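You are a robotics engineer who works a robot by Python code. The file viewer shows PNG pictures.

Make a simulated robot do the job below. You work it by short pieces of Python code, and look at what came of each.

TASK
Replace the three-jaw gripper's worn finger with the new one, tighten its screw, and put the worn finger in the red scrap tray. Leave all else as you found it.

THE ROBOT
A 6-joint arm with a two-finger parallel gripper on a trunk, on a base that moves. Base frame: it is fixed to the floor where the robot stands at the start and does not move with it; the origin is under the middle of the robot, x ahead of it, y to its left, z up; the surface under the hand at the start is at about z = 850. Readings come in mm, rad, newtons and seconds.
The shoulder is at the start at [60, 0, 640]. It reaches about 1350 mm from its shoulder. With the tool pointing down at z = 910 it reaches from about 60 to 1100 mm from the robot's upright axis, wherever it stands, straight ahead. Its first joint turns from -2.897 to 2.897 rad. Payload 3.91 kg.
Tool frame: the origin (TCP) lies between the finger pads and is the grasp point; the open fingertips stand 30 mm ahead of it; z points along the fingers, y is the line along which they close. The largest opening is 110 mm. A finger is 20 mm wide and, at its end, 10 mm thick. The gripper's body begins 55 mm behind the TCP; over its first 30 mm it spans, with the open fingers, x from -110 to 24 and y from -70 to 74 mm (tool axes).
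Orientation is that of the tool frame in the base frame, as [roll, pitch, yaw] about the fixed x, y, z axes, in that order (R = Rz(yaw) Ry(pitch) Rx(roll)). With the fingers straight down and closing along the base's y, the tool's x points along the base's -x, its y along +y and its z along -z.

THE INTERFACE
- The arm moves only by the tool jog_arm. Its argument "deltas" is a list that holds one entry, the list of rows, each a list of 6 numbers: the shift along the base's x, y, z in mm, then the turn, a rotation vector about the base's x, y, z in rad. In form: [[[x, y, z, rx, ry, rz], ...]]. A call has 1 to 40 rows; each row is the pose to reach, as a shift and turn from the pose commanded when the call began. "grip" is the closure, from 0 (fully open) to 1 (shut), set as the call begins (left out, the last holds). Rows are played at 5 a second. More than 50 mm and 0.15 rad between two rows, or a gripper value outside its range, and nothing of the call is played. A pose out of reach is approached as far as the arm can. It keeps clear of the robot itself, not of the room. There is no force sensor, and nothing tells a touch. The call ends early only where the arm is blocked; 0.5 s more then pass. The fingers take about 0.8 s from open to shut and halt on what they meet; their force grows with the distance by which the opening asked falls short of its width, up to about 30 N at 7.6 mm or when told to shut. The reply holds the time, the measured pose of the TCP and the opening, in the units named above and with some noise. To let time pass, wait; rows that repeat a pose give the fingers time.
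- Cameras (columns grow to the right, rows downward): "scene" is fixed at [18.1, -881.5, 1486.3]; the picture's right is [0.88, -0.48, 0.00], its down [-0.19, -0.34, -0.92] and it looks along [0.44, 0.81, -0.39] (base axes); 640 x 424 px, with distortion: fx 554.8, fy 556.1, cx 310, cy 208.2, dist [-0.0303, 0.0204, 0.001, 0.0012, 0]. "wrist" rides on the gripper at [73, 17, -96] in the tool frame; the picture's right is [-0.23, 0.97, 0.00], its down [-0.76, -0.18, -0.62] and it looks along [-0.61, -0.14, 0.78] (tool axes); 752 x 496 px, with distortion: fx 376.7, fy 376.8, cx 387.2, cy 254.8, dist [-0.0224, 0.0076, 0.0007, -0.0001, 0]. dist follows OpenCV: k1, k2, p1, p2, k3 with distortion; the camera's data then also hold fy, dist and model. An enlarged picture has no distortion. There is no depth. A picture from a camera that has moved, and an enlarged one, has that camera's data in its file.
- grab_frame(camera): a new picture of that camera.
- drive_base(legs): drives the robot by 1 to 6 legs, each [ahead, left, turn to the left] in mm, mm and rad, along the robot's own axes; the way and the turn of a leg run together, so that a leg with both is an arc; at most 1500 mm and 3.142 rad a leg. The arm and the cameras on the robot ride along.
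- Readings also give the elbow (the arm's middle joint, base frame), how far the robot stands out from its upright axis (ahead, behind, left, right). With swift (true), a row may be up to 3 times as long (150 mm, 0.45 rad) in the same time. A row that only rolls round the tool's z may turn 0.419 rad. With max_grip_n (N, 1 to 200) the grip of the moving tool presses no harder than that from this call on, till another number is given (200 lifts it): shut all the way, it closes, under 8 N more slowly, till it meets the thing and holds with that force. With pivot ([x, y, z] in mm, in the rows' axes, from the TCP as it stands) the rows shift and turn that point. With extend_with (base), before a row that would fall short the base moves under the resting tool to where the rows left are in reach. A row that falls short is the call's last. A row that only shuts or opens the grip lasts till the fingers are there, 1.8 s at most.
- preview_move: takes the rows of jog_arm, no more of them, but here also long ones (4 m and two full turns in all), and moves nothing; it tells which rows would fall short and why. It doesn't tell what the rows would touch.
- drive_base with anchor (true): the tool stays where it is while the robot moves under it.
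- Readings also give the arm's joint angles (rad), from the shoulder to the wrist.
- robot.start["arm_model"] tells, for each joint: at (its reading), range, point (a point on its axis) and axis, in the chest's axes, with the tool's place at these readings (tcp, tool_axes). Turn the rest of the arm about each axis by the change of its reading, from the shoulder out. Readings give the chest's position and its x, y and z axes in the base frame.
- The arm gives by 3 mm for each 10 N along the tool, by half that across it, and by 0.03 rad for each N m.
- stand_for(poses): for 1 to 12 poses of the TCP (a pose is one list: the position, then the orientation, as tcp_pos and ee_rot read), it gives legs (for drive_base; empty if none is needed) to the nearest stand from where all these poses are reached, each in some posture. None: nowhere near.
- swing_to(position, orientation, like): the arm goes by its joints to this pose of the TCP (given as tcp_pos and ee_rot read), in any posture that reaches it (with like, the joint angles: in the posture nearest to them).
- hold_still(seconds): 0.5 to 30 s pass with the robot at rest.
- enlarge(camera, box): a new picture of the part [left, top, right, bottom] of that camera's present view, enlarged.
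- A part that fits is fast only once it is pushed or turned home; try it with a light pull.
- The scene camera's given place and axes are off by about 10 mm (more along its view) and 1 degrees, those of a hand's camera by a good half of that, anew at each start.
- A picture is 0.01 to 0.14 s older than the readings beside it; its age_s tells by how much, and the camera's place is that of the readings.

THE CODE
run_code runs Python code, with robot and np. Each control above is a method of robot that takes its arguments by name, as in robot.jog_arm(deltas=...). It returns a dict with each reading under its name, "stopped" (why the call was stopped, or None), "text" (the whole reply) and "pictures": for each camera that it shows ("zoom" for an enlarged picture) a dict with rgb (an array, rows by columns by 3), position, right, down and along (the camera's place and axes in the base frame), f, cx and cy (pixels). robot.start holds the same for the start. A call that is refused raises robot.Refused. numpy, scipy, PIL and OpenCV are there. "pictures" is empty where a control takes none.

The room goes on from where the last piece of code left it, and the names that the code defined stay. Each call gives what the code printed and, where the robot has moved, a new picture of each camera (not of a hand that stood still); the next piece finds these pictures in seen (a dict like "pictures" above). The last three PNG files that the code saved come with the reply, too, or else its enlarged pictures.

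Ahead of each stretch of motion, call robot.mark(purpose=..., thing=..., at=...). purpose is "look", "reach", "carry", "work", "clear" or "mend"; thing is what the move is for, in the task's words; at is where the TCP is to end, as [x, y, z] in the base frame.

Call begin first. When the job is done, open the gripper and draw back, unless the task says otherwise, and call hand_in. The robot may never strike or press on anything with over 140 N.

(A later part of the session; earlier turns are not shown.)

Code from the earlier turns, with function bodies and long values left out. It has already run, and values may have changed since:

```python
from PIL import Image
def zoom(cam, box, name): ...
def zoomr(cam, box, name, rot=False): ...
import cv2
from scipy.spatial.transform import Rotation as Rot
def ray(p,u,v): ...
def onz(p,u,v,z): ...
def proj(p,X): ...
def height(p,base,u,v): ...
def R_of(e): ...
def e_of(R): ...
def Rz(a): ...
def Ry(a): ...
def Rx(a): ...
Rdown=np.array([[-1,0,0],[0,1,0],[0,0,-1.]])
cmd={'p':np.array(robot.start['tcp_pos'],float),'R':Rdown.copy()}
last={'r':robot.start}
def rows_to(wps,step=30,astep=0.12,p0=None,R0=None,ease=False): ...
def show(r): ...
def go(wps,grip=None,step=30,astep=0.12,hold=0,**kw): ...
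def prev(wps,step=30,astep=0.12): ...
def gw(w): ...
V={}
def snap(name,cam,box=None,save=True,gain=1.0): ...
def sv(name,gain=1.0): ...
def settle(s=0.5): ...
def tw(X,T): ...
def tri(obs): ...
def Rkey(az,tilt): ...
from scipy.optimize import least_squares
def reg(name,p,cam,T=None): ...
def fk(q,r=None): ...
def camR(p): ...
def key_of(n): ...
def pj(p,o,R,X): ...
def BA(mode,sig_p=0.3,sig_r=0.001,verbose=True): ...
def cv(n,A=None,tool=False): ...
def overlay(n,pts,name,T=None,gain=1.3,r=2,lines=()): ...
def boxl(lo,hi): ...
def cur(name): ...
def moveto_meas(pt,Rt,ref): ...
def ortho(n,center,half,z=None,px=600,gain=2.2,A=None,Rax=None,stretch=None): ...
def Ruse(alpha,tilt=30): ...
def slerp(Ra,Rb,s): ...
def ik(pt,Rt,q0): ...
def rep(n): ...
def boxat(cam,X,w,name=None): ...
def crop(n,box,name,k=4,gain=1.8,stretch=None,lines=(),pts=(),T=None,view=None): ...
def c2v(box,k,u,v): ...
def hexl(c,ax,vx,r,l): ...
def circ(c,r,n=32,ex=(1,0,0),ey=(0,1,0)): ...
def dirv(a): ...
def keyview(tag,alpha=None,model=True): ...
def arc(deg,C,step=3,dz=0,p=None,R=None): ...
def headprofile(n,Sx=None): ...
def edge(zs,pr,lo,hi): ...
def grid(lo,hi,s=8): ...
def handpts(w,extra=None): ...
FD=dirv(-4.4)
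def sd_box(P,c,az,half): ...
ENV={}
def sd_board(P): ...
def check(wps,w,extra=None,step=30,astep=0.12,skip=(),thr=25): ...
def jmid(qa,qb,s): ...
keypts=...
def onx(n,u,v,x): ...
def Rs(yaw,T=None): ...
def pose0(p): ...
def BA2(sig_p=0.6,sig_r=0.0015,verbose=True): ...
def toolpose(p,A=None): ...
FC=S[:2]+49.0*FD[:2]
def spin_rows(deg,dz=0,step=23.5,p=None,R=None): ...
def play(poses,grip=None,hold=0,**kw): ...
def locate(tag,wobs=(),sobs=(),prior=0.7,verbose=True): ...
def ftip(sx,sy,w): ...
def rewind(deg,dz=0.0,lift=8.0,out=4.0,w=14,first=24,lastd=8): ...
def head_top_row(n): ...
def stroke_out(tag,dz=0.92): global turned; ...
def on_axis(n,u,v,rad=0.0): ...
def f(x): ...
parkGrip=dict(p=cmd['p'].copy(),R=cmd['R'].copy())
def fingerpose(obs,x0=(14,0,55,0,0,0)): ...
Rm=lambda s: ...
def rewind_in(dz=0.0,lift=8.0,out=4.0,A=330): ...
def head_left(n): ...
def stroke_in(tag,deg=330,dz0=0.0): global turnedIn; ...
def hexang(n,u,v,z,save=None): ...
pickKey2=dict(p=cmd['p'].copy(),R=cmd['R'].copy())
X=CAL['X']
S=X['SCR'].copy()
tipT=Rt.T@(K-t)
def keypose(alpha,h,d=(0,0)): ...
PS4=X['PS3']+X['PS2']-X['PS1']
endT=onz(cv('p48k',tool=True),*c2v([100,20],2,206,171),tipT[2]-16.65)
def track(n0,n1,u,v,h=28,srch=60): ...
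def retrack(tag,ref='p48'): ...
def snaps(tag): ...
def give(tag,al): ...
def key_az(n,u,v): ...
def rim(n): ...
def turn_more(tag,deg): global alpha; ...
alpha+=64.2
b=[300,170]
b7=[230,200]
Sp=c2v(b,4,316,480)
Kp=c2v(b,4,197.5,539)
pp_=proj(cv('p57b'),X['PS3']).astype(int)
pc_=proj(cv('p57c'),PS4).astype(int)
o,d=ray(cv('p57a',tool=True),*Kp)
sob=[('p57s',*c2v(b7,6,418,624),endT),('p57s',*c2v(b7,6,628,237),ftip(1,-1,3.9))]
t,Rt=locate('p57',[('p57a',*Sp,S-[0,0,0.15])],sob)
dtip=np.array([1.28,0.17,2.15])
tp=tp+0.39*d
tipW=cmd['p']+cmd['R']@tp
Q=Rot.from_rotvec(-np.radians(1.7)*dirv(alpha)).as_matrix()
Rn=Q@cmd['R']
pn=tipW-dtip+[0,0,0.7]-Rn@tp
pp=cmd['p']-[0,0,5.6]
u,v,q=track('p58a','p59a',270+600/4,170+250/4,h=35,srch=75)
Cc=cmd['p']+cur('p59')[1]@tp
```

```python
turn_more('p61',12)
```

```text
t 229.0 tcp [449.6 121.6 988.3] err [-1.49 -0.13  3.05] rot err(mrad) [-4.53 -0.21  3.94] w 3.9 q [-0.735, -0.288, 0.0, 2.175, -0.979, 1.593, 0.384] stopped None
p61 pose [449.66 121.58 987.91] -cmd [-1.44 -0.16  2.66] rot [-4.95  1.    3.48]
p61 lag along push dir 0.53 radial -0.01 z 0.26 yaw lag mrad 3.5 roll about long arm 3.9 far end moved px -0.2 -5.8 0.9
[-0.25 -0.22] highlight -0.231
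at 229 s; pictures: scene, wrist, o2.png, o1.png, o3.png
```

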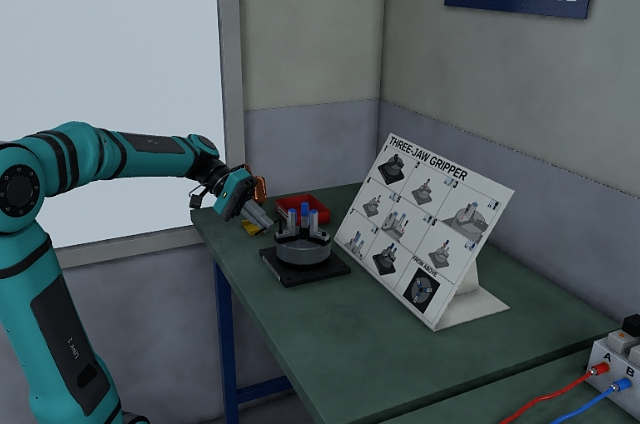

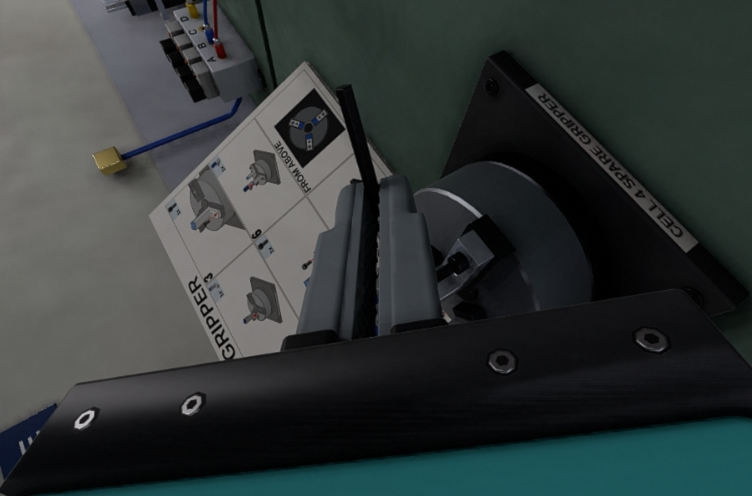

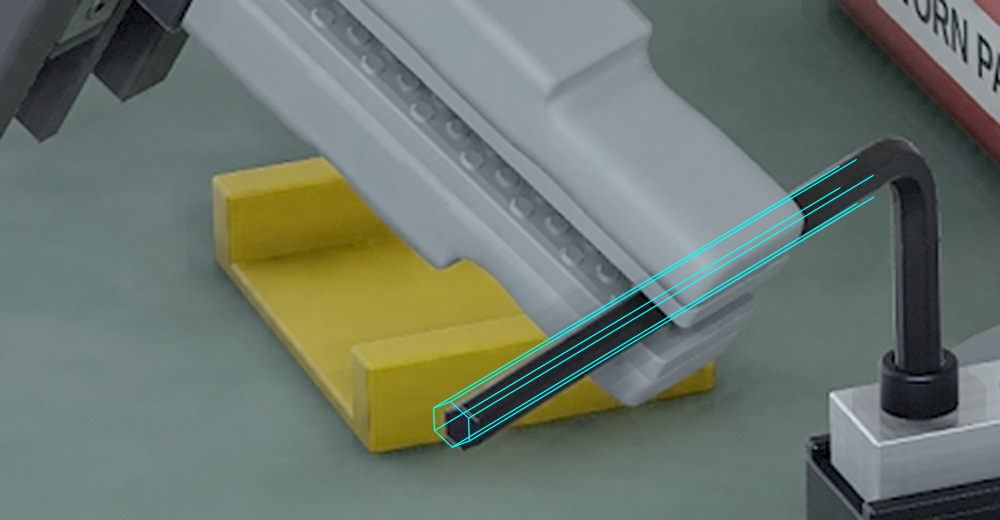

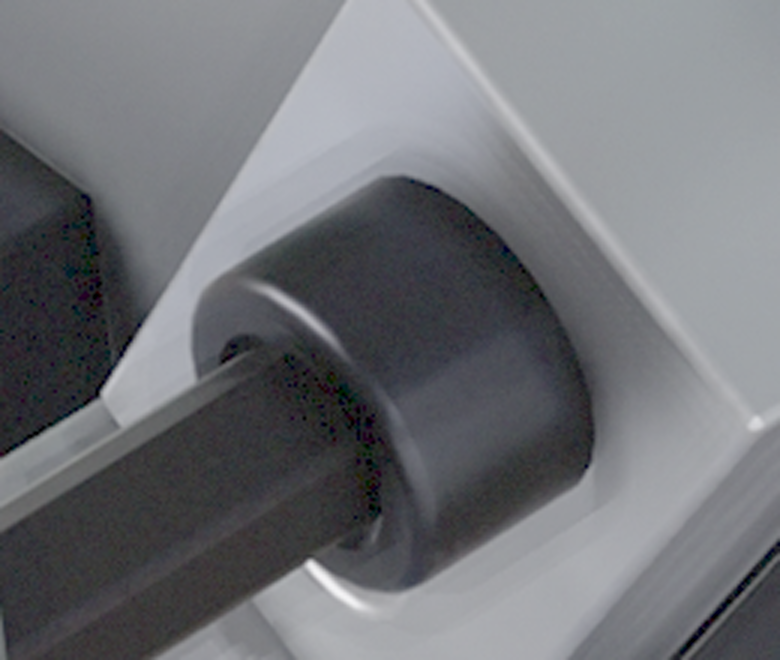

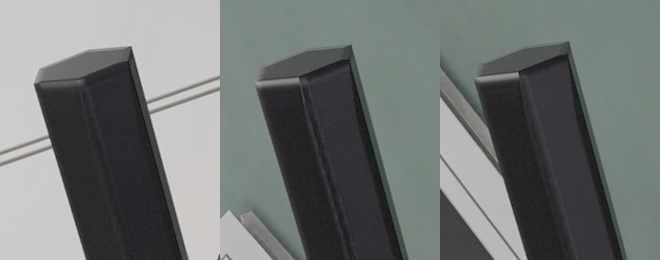

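```python
tiles=[];info=[]
AL=dict(p48=256.6,p49=256.6,p50=256.6,p51=236.6,p52=224.6,p53=210.6,p54=198.6,p55=187.6,p56=176.6,p57=240.8,p58=240.8,p59=240.8,p60=220.8,p61=208.8)
Hh=dict(p48=36,p49=32.2,p57=35,p58=33.8)
for k,a in AL.items():
    n=k+'t' if k+'t' in V else k+'s'
    c=S+92.4*dirv(a)+[0,0,Hh.get(k,28.8)]; u=proj(cv(n),c); ui=np.round(u).astype(int)
    im=crop(n,[ui[0]-20,ui[1]-20,ui[0]+20,ui[1]+20],None,k=6,gain=2.0,lines=hexl(c,-dirv(a),[0,0,1],2.89,0))
    cv2.putText(im,k,(4,16),0,0.55,(255,255,0),1); tiles.append(im)
tiles.append(tiles[0]*0)
Image.fromarray(np.vstack([np.hstack(tiles[i:i+5]) for i in (0,5,10)])).save('o1.png')
for k in AL:
    p=V[k]; t,Rt=pose0(p); a=AL[k]; e=t-p['cmdp']; rv=1000*Rot.from_matrix(Rt@p['cmdR'].T).as_rotvec()
    print(k,a,'e',e,'push',round((e-[-1.7,0.4,0])@dirv(a+90),2),'yaw',round(rv[2],1))
```

```text
p48 256.6 e [-1.86  0.31  2.94] push -0.13 yaw -1.8
p49 256.6 e [-2.13 -0.42  1.39] push -0.23 yaw -1.7
p50 256.6 e [-1.91  0.23  2.87] push -0.17 yaw -3.7
p51 236.6 e [-1.84  0.16  3.51] push 0.02 yaw 2.8
p52 224.6 e [-1.77  0.13  2.46] push 0.15 yaw -0.8
p53 210.6 e [-1.67 -0.19  2.51] push 0.52 yaw -5.1
p54 198.6 e [-1.87 -0.63  2.1 ] push 0.92 yaw 3.8
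p55 187.6 e [-1.71  0.19  2.71] push 0.21 yaw -5.2
p56 176.6 e [-1.29  0.36  3.5 ] push 0.01 yaw -5.3
p57 240.8 e [-1.96  0.92  2.01] push -0.48 yaw 2.0
p58 240.8 e [-1.23  1.36  1.47] push -0.06 yaw 3.3
p59 240.8 e [-2.61  0.46  2.21] push -0.82 yaw 3.4
p60 220.8 e [-0.48 -0.28  2.36] push 1.31 yaw 4.7
p61 208.8 e [-1.44 -0.16  2.66] push 0.61 yaw 3.5
at 229 s; pictures: o1.png
```

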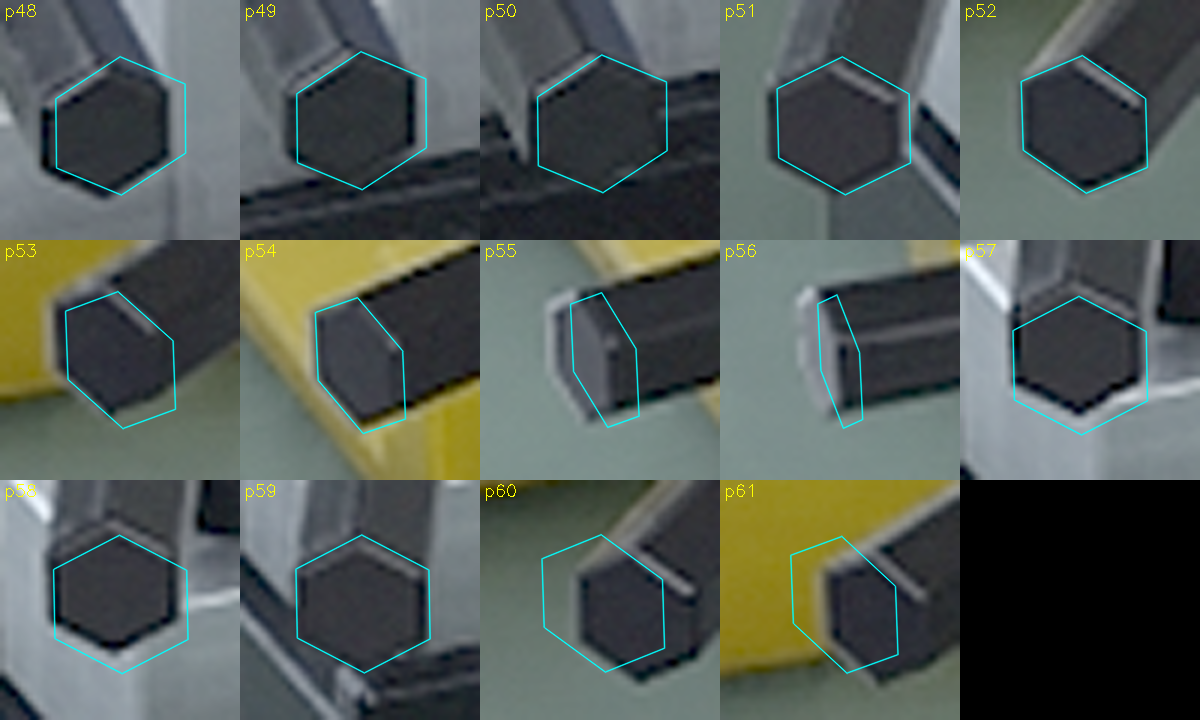

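```python
a,im1=hexang('p1c',513,263,945.3); print('f2 hex',a)
a,im0=hexang('p1a',324.5,288.5,945.3); print('worn hex',a)
S_f2=np.r_[FC+49*dirv(55.6)[:2],945.35]; S_f3=np.r_[FC+49*dirv(-64.4)[:2],945.35]
print(onz(cv('p1c'),513,263,945.3),S_f2, S_f3)
snap('n3s','scene',boxat('scene',S_f3,60),save=False)
snap('n1s','scene',boxat('scene',S,60),save=False)
u=proj(cv('n3s'),S_f3).astype(int); u1=proj(cv('s6a'),S).astype(int)
Image.fromarray(np.hstack([crop('n3s',[u[0]-35,u[1]-25,u[0]+35,u[1]+55],None,k=6,gain=2.0),crop('s6a',[u1[0]-35,u1[1]-25,u1[0]+35,u1[1]+55],None,k=6,gain=2.0),crop('n1s',[285,185,355,265],None,k=6,gain=2.0)])).save('o2.png')
Image.fromarray(np.hstack([im0,im1])).save('o1.png')
print(proj(cv('n1s'),S))
```

```text
f2 hex 0.56648254
worn hex 0.66443825
[588.01 168.29 945.3 ] [577.27 163.11 945.35] [570.76  78.49 945.35]
[324.22 211.46]
at 229 s; pictures: o2.png, o1.png
```

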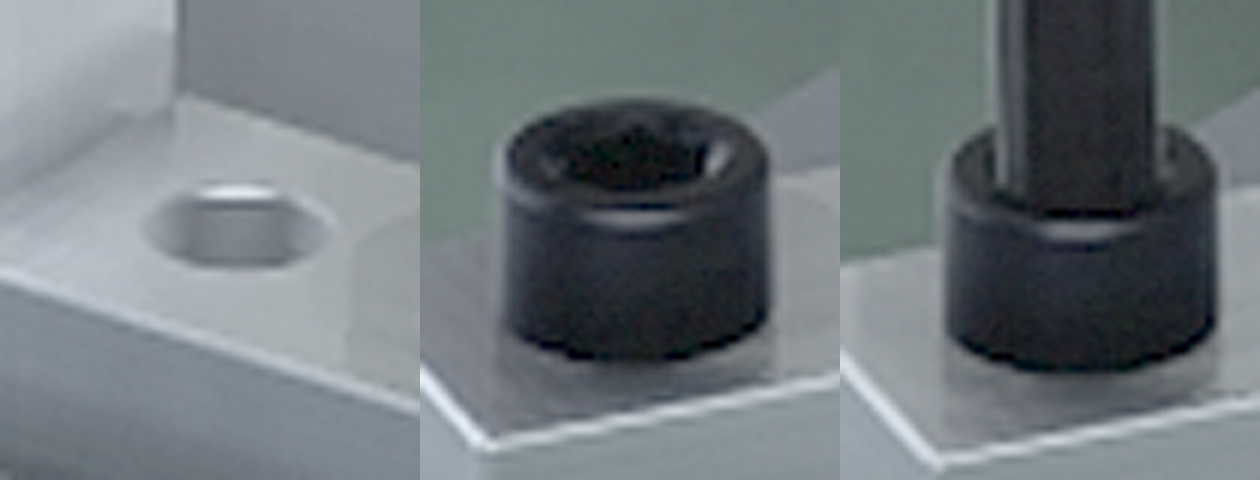

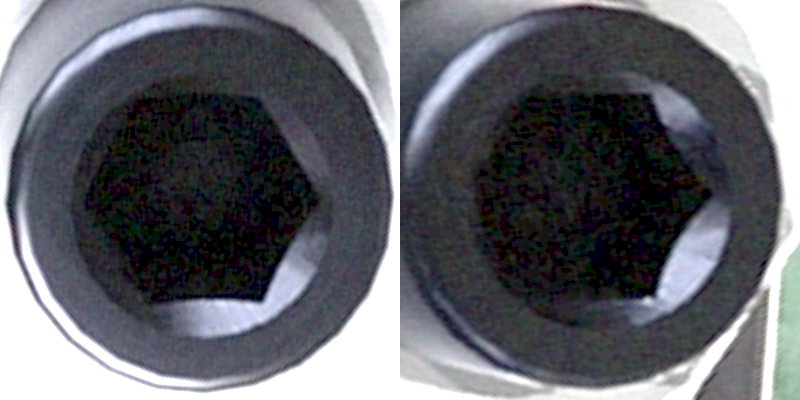

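```python
FC=S[:2]+55.9*FD[:2]
S_f3=np.r_[FC+55.9*dirv(-64.4)[:2],945.35]
res=[]
for nm,Sx in (('n3',S_f3),('n1',S)):
    vals=[]
    for k,(wd,du,dv_) in enumerate([(60,0,0),(62,3,2),(66,-4,3),(70,2,-3),(64,-2,-4),(68,5,5)]):
        bx=boxat('scene',Sx,wd); bx=[bx[0]+du,bx[1]+dv_,bx[2]+du,bx[3]+dv_]
        n=f'{nm}_{k}'; snap(n,'scene',bx,save=False)
        zs,pr=headprofile(n,Sx); m=(zs>-1.6)&(zs<0.6); w=np.clip(pr[m]-0.5*(pr[m].max()+pr[m].min()),0,None)
        vals.append(((zs[m]*w).sum()/w.sum(),edge(zs,pr,-7.0,-4.5)))
    vals=np.array(vals); print(nm,np.round(vals.mean(0),3).tolist(),'height',np.round((vals[:,0]-vals[:,1]).mean(),3),'+-',np.round((vals[:,0]-vals[:,1]).std(),3))
for n in ('s6a','p7s','p8s','b1','p47s','p44s','p14s'):
    zs,pr=headprofile(n); m=(zs>-1.6)&(zs<0.6); w=np.clip(pr[m]-0.5*(pr[m].max()+pr[m].min()),0,None); print(n,round((zs[m]*w).sum()/w.sum()-edge(zs,pr,-7.0,-4.5),3))
u=proj(cv('n3_0'),S_f3).astype(int); u1=proj(cv('s6a'),S).astype(int); u2=proj(cv('n1_0'),S).astype(int)
Image.fromarray(np.hstack([crop(n,[q[0]-35,q[1]-25,q[0]+35,q[1]+55],None,k=6,gain=2.0) for n,q in(('n3_0',u),('s6a',u1),('n1_0',u2))])).save('o2.png')
```

```text
n3 [-0.431, -6.079] height 5.648 +- 0.007
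n1 [-0.337, -5.948] height 5.611 +- 0.039
s6a 5.701
p7s 5.784
p8s 5.688
b1 5.733
p47s 5.721
p44s 5.782
p14s 5.714
at 229 s; pictures: o2.png
```

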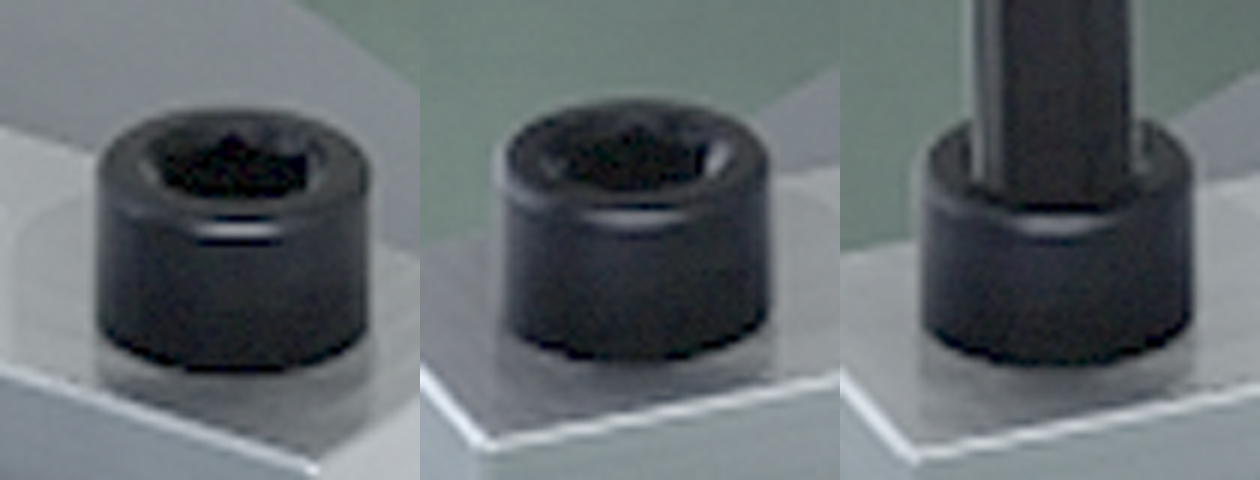

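```python
turn_more('p62',14)
```

```text
t 231.1 tcp [450.5 134.  986.8] err [-1.1  -0.31  1.55] rot err(mrad) [-3.48  1.14  4.29] w 4.0 q [-0.721, -0.204, 0.0, 2.107, -0.89, 1.759, 0.529] stopped None
p62 pose [450.27 134.03 986.78] -cmd [-1.32 -0.28  1.52] rot [-2.71  1.66  3.54]
p62 lag along push dir 0.66 radial -0.21 z -0.88 yaw lag mrad 3.5 roll about long arm 2.2 far end moved px -2.4 -5.4 0.92
[-0.27 -0.26] highlight -0.237
at 231 s; pictures: scene, wrist, o2.png, o1.png, o3.png
```

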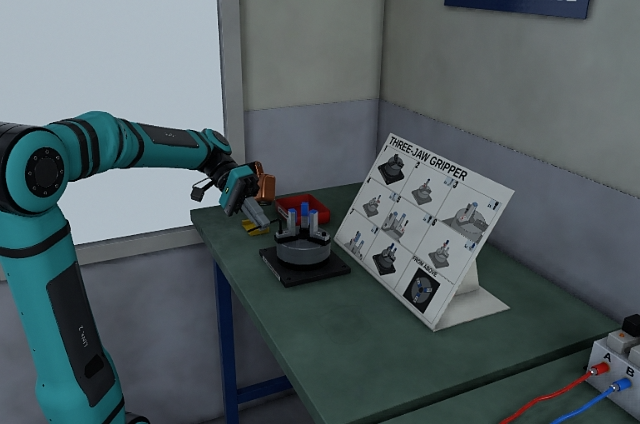

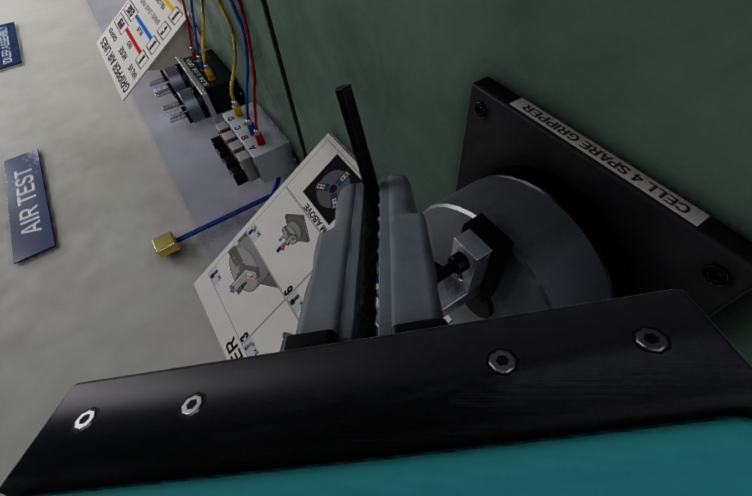

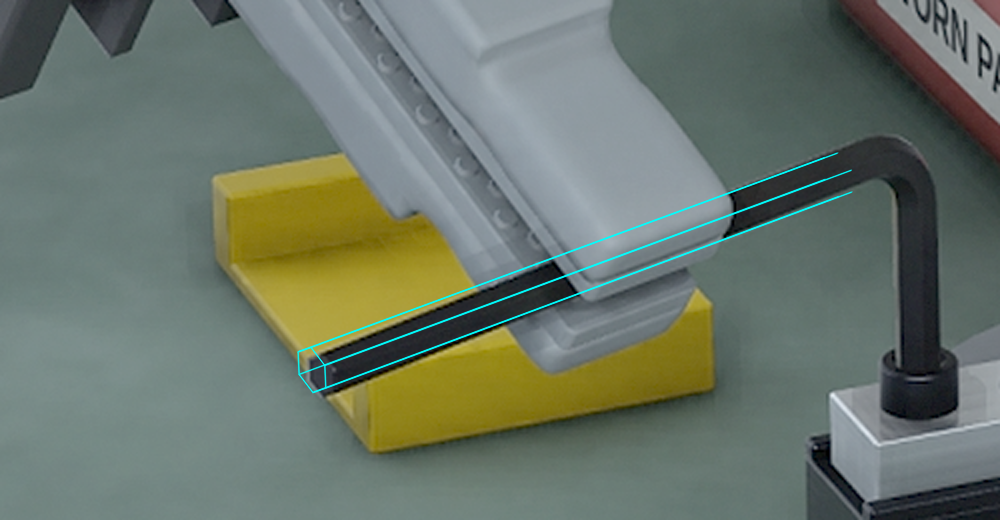

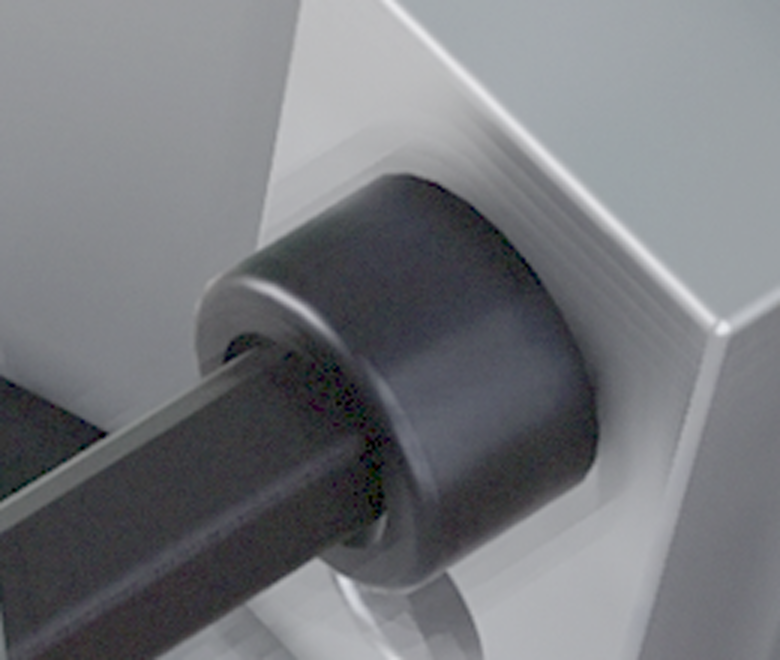

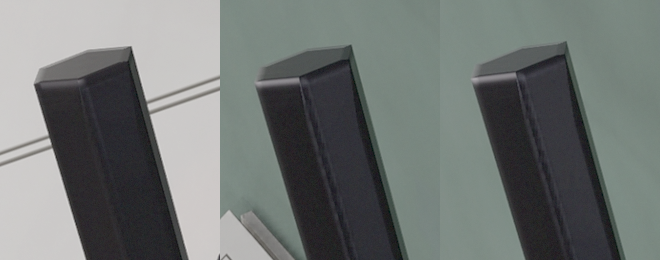

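```python
from scipy.spatial import ConvexHull
from scipy.ndimage import map_coordinates, gaussian_filter
def headfit(n,c_uv=None,draw=False):
    p=cv(n); g=gaussian_filter(np.sqrt(V[n]['rgb'].astype(float).mean(2)),0.8)
    ang=np.linspace(0,2*np.pi,180,endpoint=False); cs=np.c_[np.cos(ang),np.sin(ang),0*ang]
    def pv(P):
        d=P-p['position']; z=d@p['along']; return np.c_[p['cx']+p['f']*(d@p['right'])/z,p['cy']+p['f']*(d@p['down'])/z]
    def model(x):
        P=[x[:3]+cs*(4.4+0.6*np.sin(a))+[0,0,-0.6+0.6*np.cos(a)] for a in np.linspace(0,np.pi/2,6)]+[x[:3]+cs*5+[0,0,-x[3]]]
        return pv(np.vstack(P))
    o,d=ray(p,*proj(p,S)); x=np.r_[S,6.0]
    # coarse: dark blob match
    U=model(x); H=ConvexHull(U); mask=np.zeros(g.shape,np.uint8); cv2.fillConvexPoly(mask,U[H.vertices].astype(np.int32),1)
    ring=cv2.dilate(mask,np.ones((9,9),np.uint8))-mask; inner=mask-cv2.erode(mask,np.ones((9,9),np.uint8))
    best=max(((np.roll(ring,(j,i),(0,1))*g).sum()/ring.sum()-(np.roll(inner,(j,i),(0,1))*g).sum()/inner.sum(),i,j) for i in range(-30,31,3) for j in range(-30,31,3))
    dist=(S-p['position'])@p['along']; x[:3]+=(best[1]*p['right']+best[2]*p['down'])*dist/p['f']
    th=np.linspace(0,2*np.pi,120,endpoint=False); Nn=np.c_[np.cos(th),np.sin(th)]
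    for it,rg in enumerate((6,4,3,3)):
        U=model(x); H=ConvexHull(U); Pg=U[H.vertices]; E=[]
        for a,b_ in zip(Pg,np.roll(Pg,-1,0)):
            L=np.linalg.norm(b_-a); nn=np.array([(b_-a)[1],-(b_-a)[0]])/L
            for s_ in np.arange(0.5,max(1,int(L/2))+0.01)/max(1,int(L/2)):
                q=a+(b_-a)*s_; ts=np.arange(-rg,rg+0.01,0.1); pr=map_coordinates(g,[q[1]+ts*nn[1],q[0]+ts*nn[0]],order=3,prefilter=False); gr=np.gradient(pr); k=gr.argmax()
                if 3<k<len(ts)-4 and gr[k]>0.045: E.append((q+ts[k]*nn,nn))
        Q=np.array([e[0] for e in E]);Nq=np.array([e[1] for e in E])
        def f(x_): return np.r_[(Q*Nq).sum(1)-(model(x_)@Nq.T).max(0),(x_[:3]-S)@d/0.5]
        s=least_squares(f,x,loss='cauchy',f_scale=0.4); x=s.x
    return x[3],len(Q),np.median(np.abs(s.fun))
for n,a in (('p6',0),('p7',0),('p8',0),('p9',-10),('p10',-30),('p11',-76),('p12',-76),('p47',-16),('p48',-16),('p50',-16),('p51',0),('p52',12),('p53',26),('p54',38),('p55',49),('p56',60),('p57',60),('p59',60),('p60',75),('p61',87),('p62',101)):
    h,k,m=headfit(n+'a'); print(n,'past start',a,'visible height %.3f'%h,k,round(m,2))
```

```text
p6 past start 0 visible height 6.110 233 0.11
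p7 past start 0 visible height 6.084 195 0.11
p8 past start 0 visible height 6.032 193 0.1
p9 past start -10 visible height 6.070 206 0.2
p10 past start -30 visible height 6.134 211 0.1
p11 past start -76 visible height 6.194 192 0.2
p12 past start -76 visible height 6.240 238 0.19
p47 past start -16 visible height 6.161 236 0.1
p48 past start -16 visible height 6.189 229 0.19
p50 past start -16 visible height 6.145 205 0.1
p51 past start 0 visible height 5.988 196 0.2
p52 past start 12 visible height 6.073 201 0.1
p53 past start 26 visible height 6.073 209 0.1
p54 past start 38 visible height 6.049 196 0.12
p55 past start 49 visible height 6.059 201 0.11
p56 past start 60 visible height 6.038 193 0.1
p57 past start 60 visible height 6.086 221 0.19
p59 past start 60 visible height 6.077 207 0.2
p60 past start 75 visible height 6.080 206 0.1
p61 past start 87 visible height 6.088 208 0.1
p62 past start 101 visible height 6.052 202 0.19
at 231 s; pictures: none, as the robot has not moved
```

```python
def prof(n,P,lo=-1.5,hi=1.5):
    p=cv(n); g=V[n]['rgb'].astype(float).mean(2); zs=np.arange(lo,hi,0.02); pr=0
    for X_ in P:
        U=np.array([proj(p,np.array(X_)+[0,0,z]) for z in (lo,hi)]); s=(zs-lo)/(hi-lo)
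        pr=pr+map_coordinates(g,[U[0,1]+s*(U[1,1]-U[0,1]),U[0,0]+s*(U[1,0]-U[0,0])],order=3)
    return zs,pr/len(P)
def gedge(zs,pr,sg):
    gr=sg*np.gradient(pr); w=np.clip(gr-0.4*gr.max(),0,None); return (zs*w).sum()/w.sum()
def peak(zs,pr):
    w=np.clip(pr-(0.6*pr.max()+0.4*max(pr[0],pr[-1])),0,None); return (zs*w).sum()/w.sum()
ps=cv('p62s'); o,d=ray(ps,*proj(ps,S)); hh=-np.r_[d[:2],0]; hh/=np.linalg.norm(hh); sd=np.cross([0,0,1],hh)
front=[S+5*(np.cos(a)*hh+np.sin(a)*sd) for a in np.radians(np.arange(-25,26,5))]
footE=[X['WF2']+s*FD for s in np.arange(4,28,2)]
capE=[np.r_[S[:2]+(22.5+s)*FD[:2]-8*dirv(85.6)[:2],985.3] for s in np.arange(1,11,1)]
for n,a in (('p7s',0),('p8s',0),('p9s',-10),('p10s',-30),('p12s',-76),('p14s',-76),('p44s',-16),('p48s',-16),('p51s',0),('p52s',12),('p53s',26),('p54s',38),('p55s',49),('p56s',60),('p57s',60),('p60s',75),('p61s',87),('p62s',101)):
    print(n,a,'foot edge %.3f'%peak(*prof(n,footE,-1,1)),'cap %.3f'%gedge(*prof(n,capE),-1),'head bottom %.3f'%gedge(*prof(n,[f-[0,0,5.8] for f in front],-1,1),-1),'rim light %.3f'%peak(*prof(n,[f-[0,0,0.1] for f in front[2:-2]],-0.8,0.8)))
Image.fromarray(np.hstack([crop(n,[295,250,355,310],None,k=6,gain=2.4) for n in('p9s','p54s','p62s')])).save('o1.png')
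Image.fromarray(np.hstack([crop(n,[q[0]-10,q[1]-90,q[0]+130,q[1]+70],None,k=3,gain=2.8) for n,q in(('p9a',np.array([437,273])),('p54a',np.array([316,337])),('p62a',np.array([316,337])))])).save('o2.png')
```

```text
p7s 0 foot edge -0.094 cap 1.038 head bottom 0.021 rim light 0.101
p8s 0 foot edge -0.070 cap 1.032 head bottom 0.042 rim light 0.029
p9s -10 foot edge -0.041 cap 0.977 head bottom 0.077 rim light 0.060
p10s -30 foot edge -0.042 cap 0.983 head bottom 0.065 rim light 0.125
p12s -76 foot edge -0.038 cap 0.989 head bottom 0.150 rim light 0.157
p14s -76 foot edge -0.040 cap 0.907 head bottom 0.146 rim light 0.155
p44s -16 foot edge -0.146 cap 1.030 head bottom 0.058 rim light 0.135
p48s -16 foot edge -0.152 cap 1.033 head bottom 0.048 rim light 0.138
p51s 0 foot edge -0.140 cap 1.025 head bottom 0.053 rim light 0.066
p52s 12 foot edge -0.153 cap 1.024 head bottom 0.046 rim light 0.025
p53s 26 foot edge -0.176 cap 0.994 head bottom 0.047 rim light -0.013
p54s 38 foot edge -0.198 cap 0.982 head bottom 0.039 rim light -0.039
p55s 49 foot edge -0.235 cap 0.929 head bottom 0.000 rim light -0.080
p56s 60 foot edge -0.267 cap 0.895 head bottom -0.001 rim light -0.101
p57s 60 foot edge -0.234 cap 0.929 head bottom 0.002 rim light -0.101
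p60s 75 foot edge -0.269 cap 0.873 head bottom -0.009 rim light -0.130
p61s 87 foot edge -0.286 cap 0.849 head bottom -0.004 rim light -0.135
p62s 101 foot edge -0.303 cap 0.851 head bottom -0.036 rim light -0.140
at 231 s; pictures: o1.png, o2.png
```

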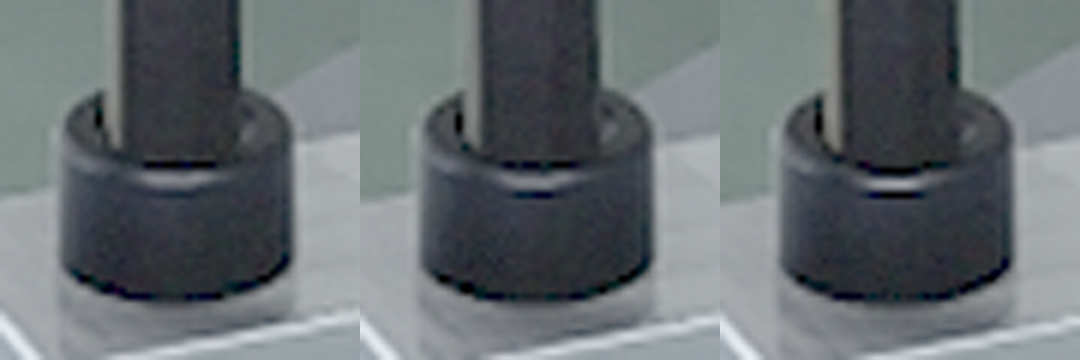

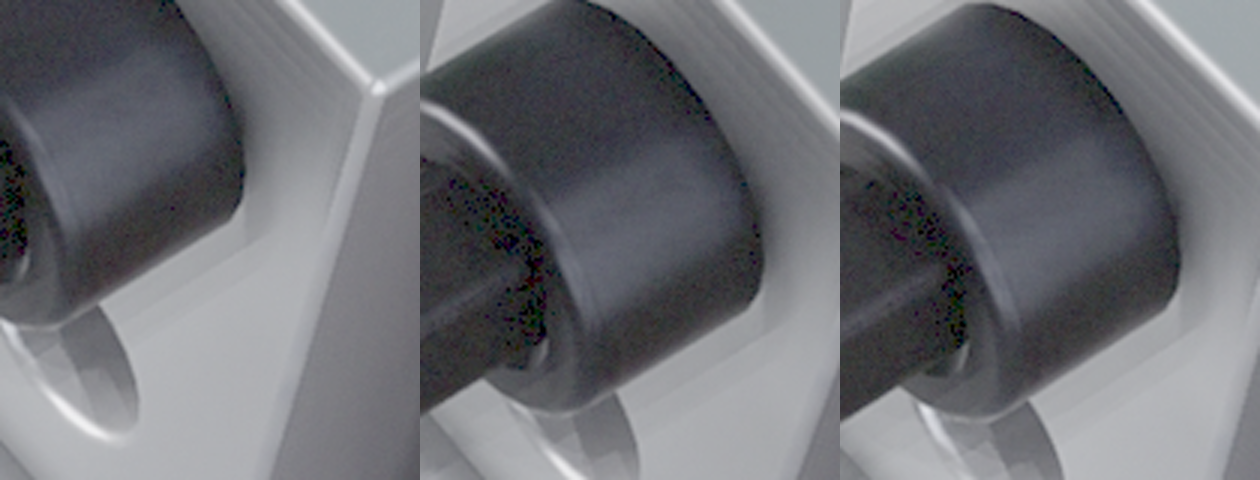

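```python
w=arc(2.5,Cc); p,R=w[-1][0],w[-1][1]
robot.mark(purpose="clear",thing="hex key out of the socket",at=[float(x) for x in p+[0,0,18]])
r=go(w+[(p+[0,0,3],R,3),(p+[0,0,8],R,2.5),(p+[0,0,18],R,5)],hold=1)
snaps('p63')
snap('p63z','wrist',boxat('wrist',S+[0,0,6],125),gain=2.2)
Image.fromarray(ortho('p63z',S,9,stretch=0.3,gain=1.6)).save('o3.png')
n='p63s'
print('foot edge %.3f'%peak(*prof(n,footE,-1,1)),'cap %.3f'%gedge(*prof(n,capE),-1),'head bottom %.3f'%gedge(*prof(n,[f-[0,0,5.8] for f in front],-1,1),-1),'rim light %.3f'%peak(*prof(n,[f-[0,0,0.1] for f in front[2:-2]],-0.8,0.8)))
sv('p63s',1.6)
```

```text
t 233.1 tcp [ 451.2  133.1 1005.7] err [-0.08  1.02  2.45] rot err(mrad) [-3.22  0.05 -4.35] w 3.9 q [-0.726, -0.223, 0.0, 2.087, -0.908, 1.759, 0.482] stopped None
p63 pose [ 450.06  133.48 1004.81] -cmd [-1.23  1.4   1.56] rot [-2.73  1.29 -4.11]
foot edge -0.279 cap 0.842 head bottom -0.040 rim light -0.135
at 233 s; pictures: scene, wrist, p63z.png, o3.png, p63s.png
```

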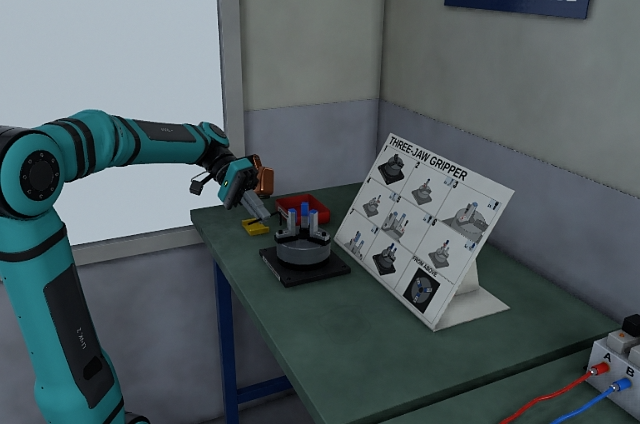

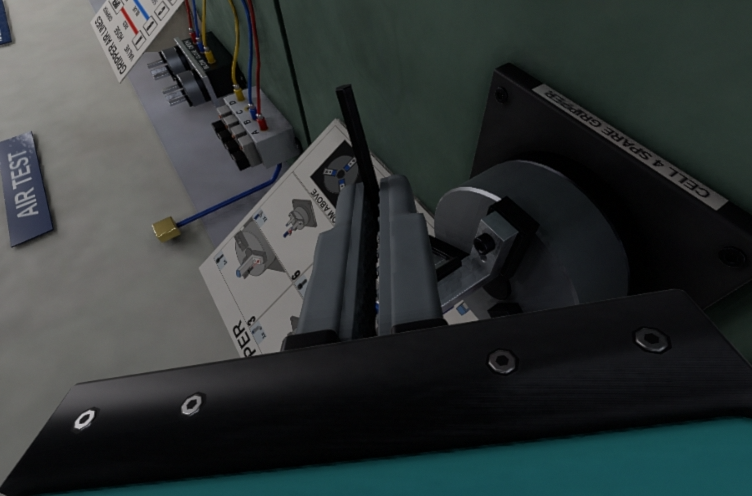

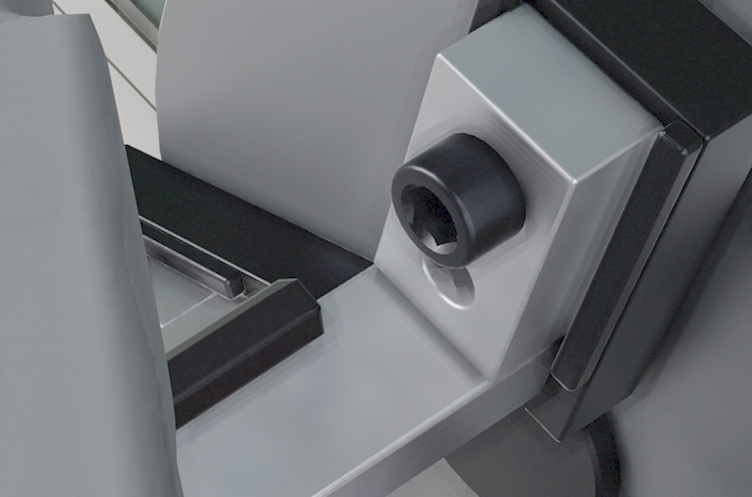

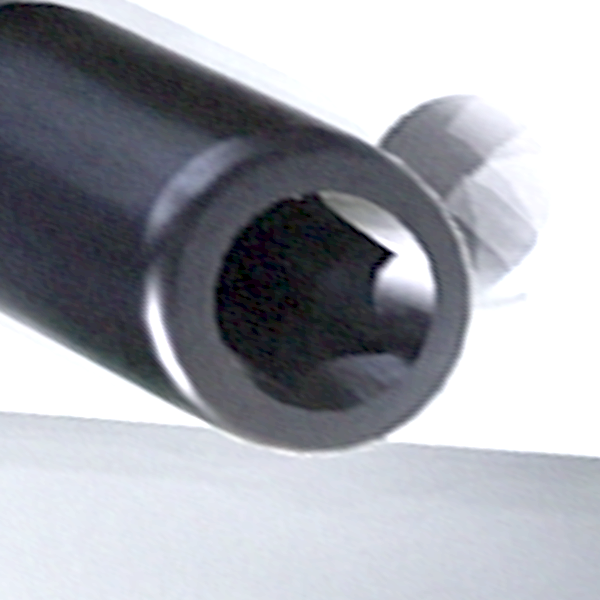

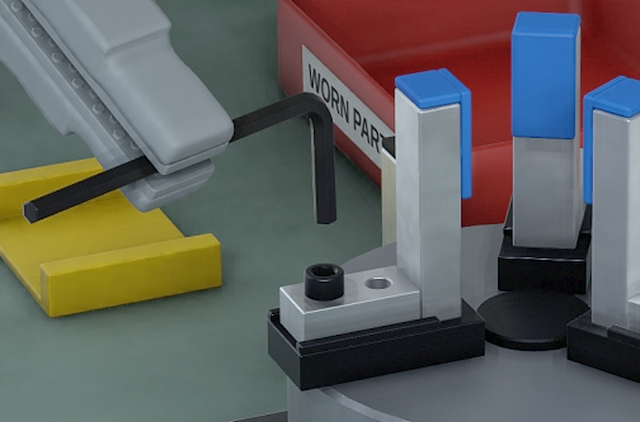

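```python
Rk2=Rot.from_rotvec(-np.radians(1.7)*dirv(85)).as_matrix()@pickKey2['R']
pk2=pickKey2['p']+(pickKey2['R']-Rk2)@np.array([0,0,24.3])+[-0.5,-0.3,0.4]
qa=last['r']['joint angles']; qb=[-0.822,-0.1,0,2.065,-0.524,0.913,2.752]
p0=cmd['p'].copy();R0=cmd['R'].copy()
wps=[(p0+[-4,14,18],R0,15),([455,200,1025],jmid(qa,qb,0.3)),([480,300,1000],jmid(qa,qb,0.7)),([503,355,945],jmid(qa,qb,0.97)),(pk2+[0,0,22],Rk2,22),(pk2+[0,0,5],Rk2,8),(pk2+[0,0,1.5],Rk2,3.5),(pk2,Rk2,2)]
check(wps,5,keypts,astep=0.14)
robot.mark(purpose="carry",thing="hex key back to its rest",at=[float(x) for x in pk2])
r=go(wps,astep=0.14,hold=3)
snap('p64','wrist',save=False); rep('p64')
snap('p64a','wrist',[310,140,460,240],gain=2.0)
snap('p64b','wrist',[380,215,505,298],gain=2.0)
snap('p64s','scene',[220,200,290,245],gain=1.4,save=False)
crop('p64s',[190,120,460,330],'o1.png',k=4,gain=1.7);
```

```text
26 rows {('fing', 'table'): (4.8, 25), ('held', 'table'): (16.1, 25), ('held', 'up_new'): (24.0, 0)}
qmin [-0.84 -0.22  0.    1.94 -0.91  0.89  0.47] qmax [-0.74 -0.1   0.    2.08 -0.5   1.79  2.79] end [-0.83 -0.1   0.    2.08 -0.56  0.89  2.79] max dq [0.01 0.01 0.   0.03 0.04 0.07 0.14]
t 239.1 tcp [508.2 366.3 887.6] err [-1.41  2.56  1.66] rot err(mrad) [0.31 2.07 5.02] w 3.9 q [-0.833, -0.105, 0.0, 2.075, -0.562, 0.899, 2.784] stopped None
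p64 pose [508.5  366.04 887.45] -cmd [-1.12  2.29  1.51] rot [-0.41  2.35  5.7 ]
at 239 s; pictures: scene, wrist, p64a.png, p64b.png, o1.png
```

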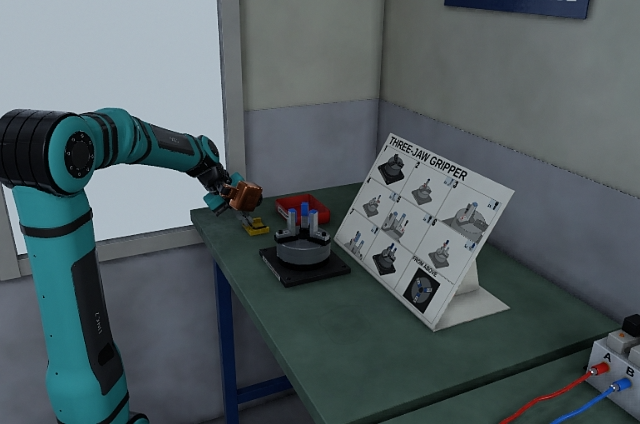

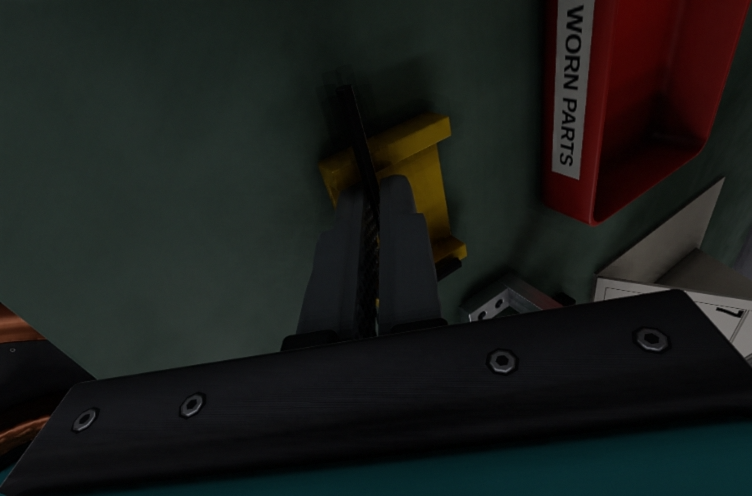

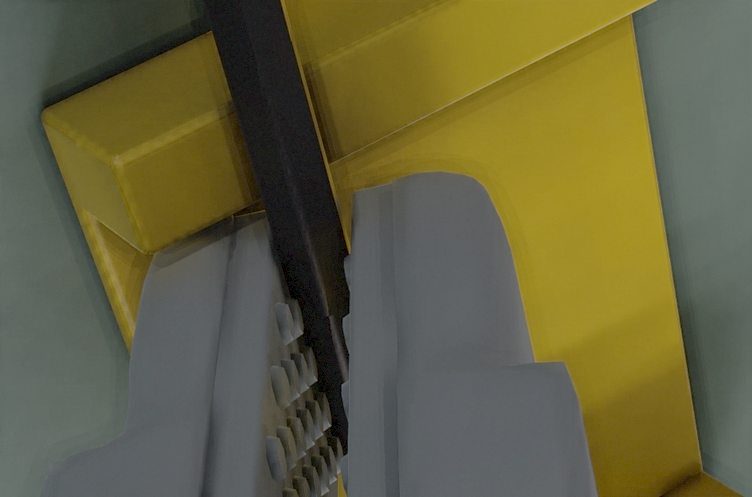

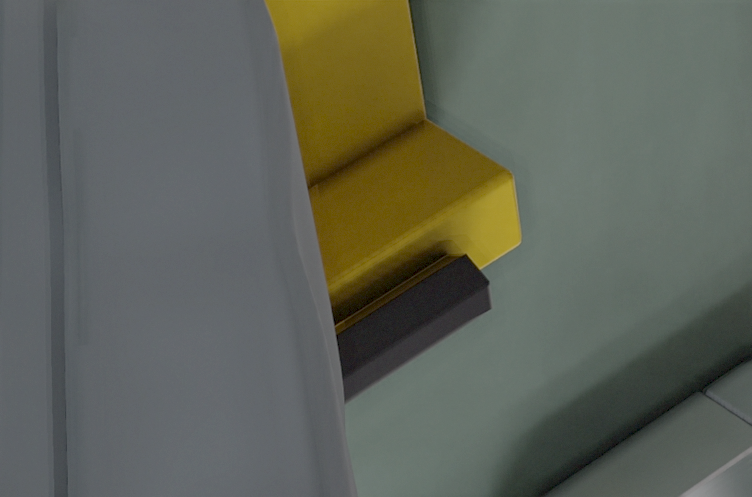

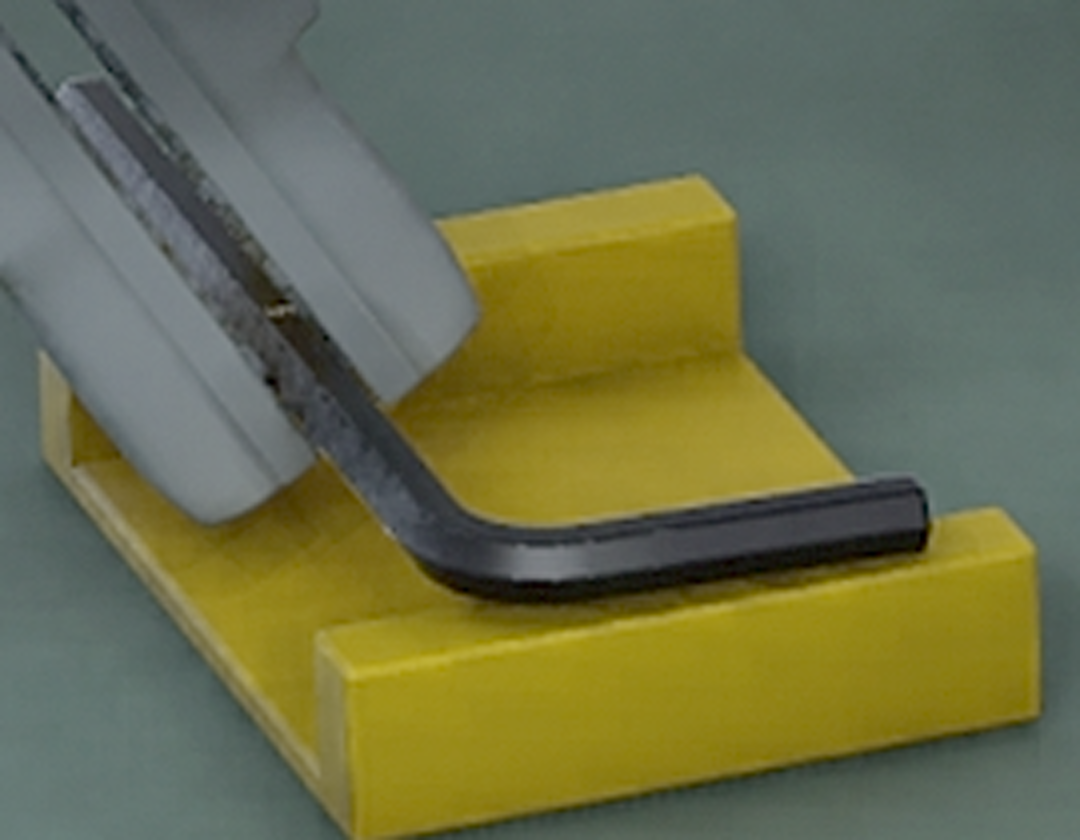

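```python
p0=cmd['p'].copy();R0=cmd['R'].copy()
robot.mark(purpose="clear",thing="hex key",at=[float(x) for x in p0-25*R0[:,2]])
r=go([(p0,R0),(p0,R0),(p0,R0),(p0-9*R0[:,2],R0,4.5),(p0-26*R0[:,2]+[0,0,4],R0,10)],grip=gw(12))
# parked finger from the earlier wrist view
pv_=cv('p37'); Hp1=onz(pv_,608.5,169,859.6);Hp2=onz(pv_,612.5,148.5,859.6); print(Hp1,Hp2)
ENV['up_f2']=(np.r_[FC+26.5*dirv(55.6)[:2],958],55.6,np.array([7.5,8,29]));ENV['up_f3']=(np.r_[FC+26.5*dirv(-64.4)[:2],958],-64.4,np.array([7.5,8,29]))
ENV['foot_f2']=(np.r_[FC+49.5*dirv(55.6)[:2],932],55.6,np.array([17,11,13]));ENV['body']=(np.r_[FC,885],0,np.array([62,62,35]))
Rw=Rz(-4.4)@Rdown
ph=parkGrip['p']+[0,0,1+29]+1.0*FD
p0=cmd['p'].copy()
wps=[([505,350,960],slerp(R0,Rw,0.25),30),([555,290,975],slerp(R0,Rw,0.8),30),(ph+[-4,5,10],Rw,25),(ph,Rw,6)]
check(wps,27,astep=0.14)
robot.mark(purpose="reach",thing="worn finger",at=[float(x) for x in ph-[0,0,29]])
r=go(wps,astep=0.14,grip=gw(28),hold=2)
snap('p65','wrist',save=False); rep('p65')
snap('p65a','wrist',[290,100,480,225],gain=2.0)
snap('p65s','scene',[225,180,345,260],gain=1.5)
```

```text
t 242.3 tcp [494.  364.5 913.5] err [-2.05 -0.51  1.42] rot err(mrad) [-0.59  3.15 -3.98] w 12.3 q [-0.855, -0.131, 0.0, 2.053, -0.55, 0.956, 2.78] stopped None
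[575.24 255.73 859.6 ] [561.32 257.13 859.6 ]
15 rows {('fing', 'parked'): (9.2, 14)}
qmin [-0.82 -0.16  0.    1.8  -0.47  0.95  0.52] qmax [-0.44 -0.    0.    2.03  0.01  1.35  2.56] end [-0.44 -0.    0.    1.81  0.    1.34  0.52] max dq [0.04 0.02 0.   0.03 0.08 0.05 0.22]
t 245.8 tcp [588.7 252.6 945.5] err [-0.3   0.68  1.52] rot err(mrad) [0.97 4.94 1.2 ] w 28.6 q [-0.447, -0.01, 0.0, 1.813, 0.0, 1.339, 0.522] stopped None
p65 pose [588.06 253.22 945.29] -cmd [-0.94  1.3   1.31] rot [0.22 3.4  0.76]
at 246 s; pictures: scene, wrist, p65a.png, p65s.png
```

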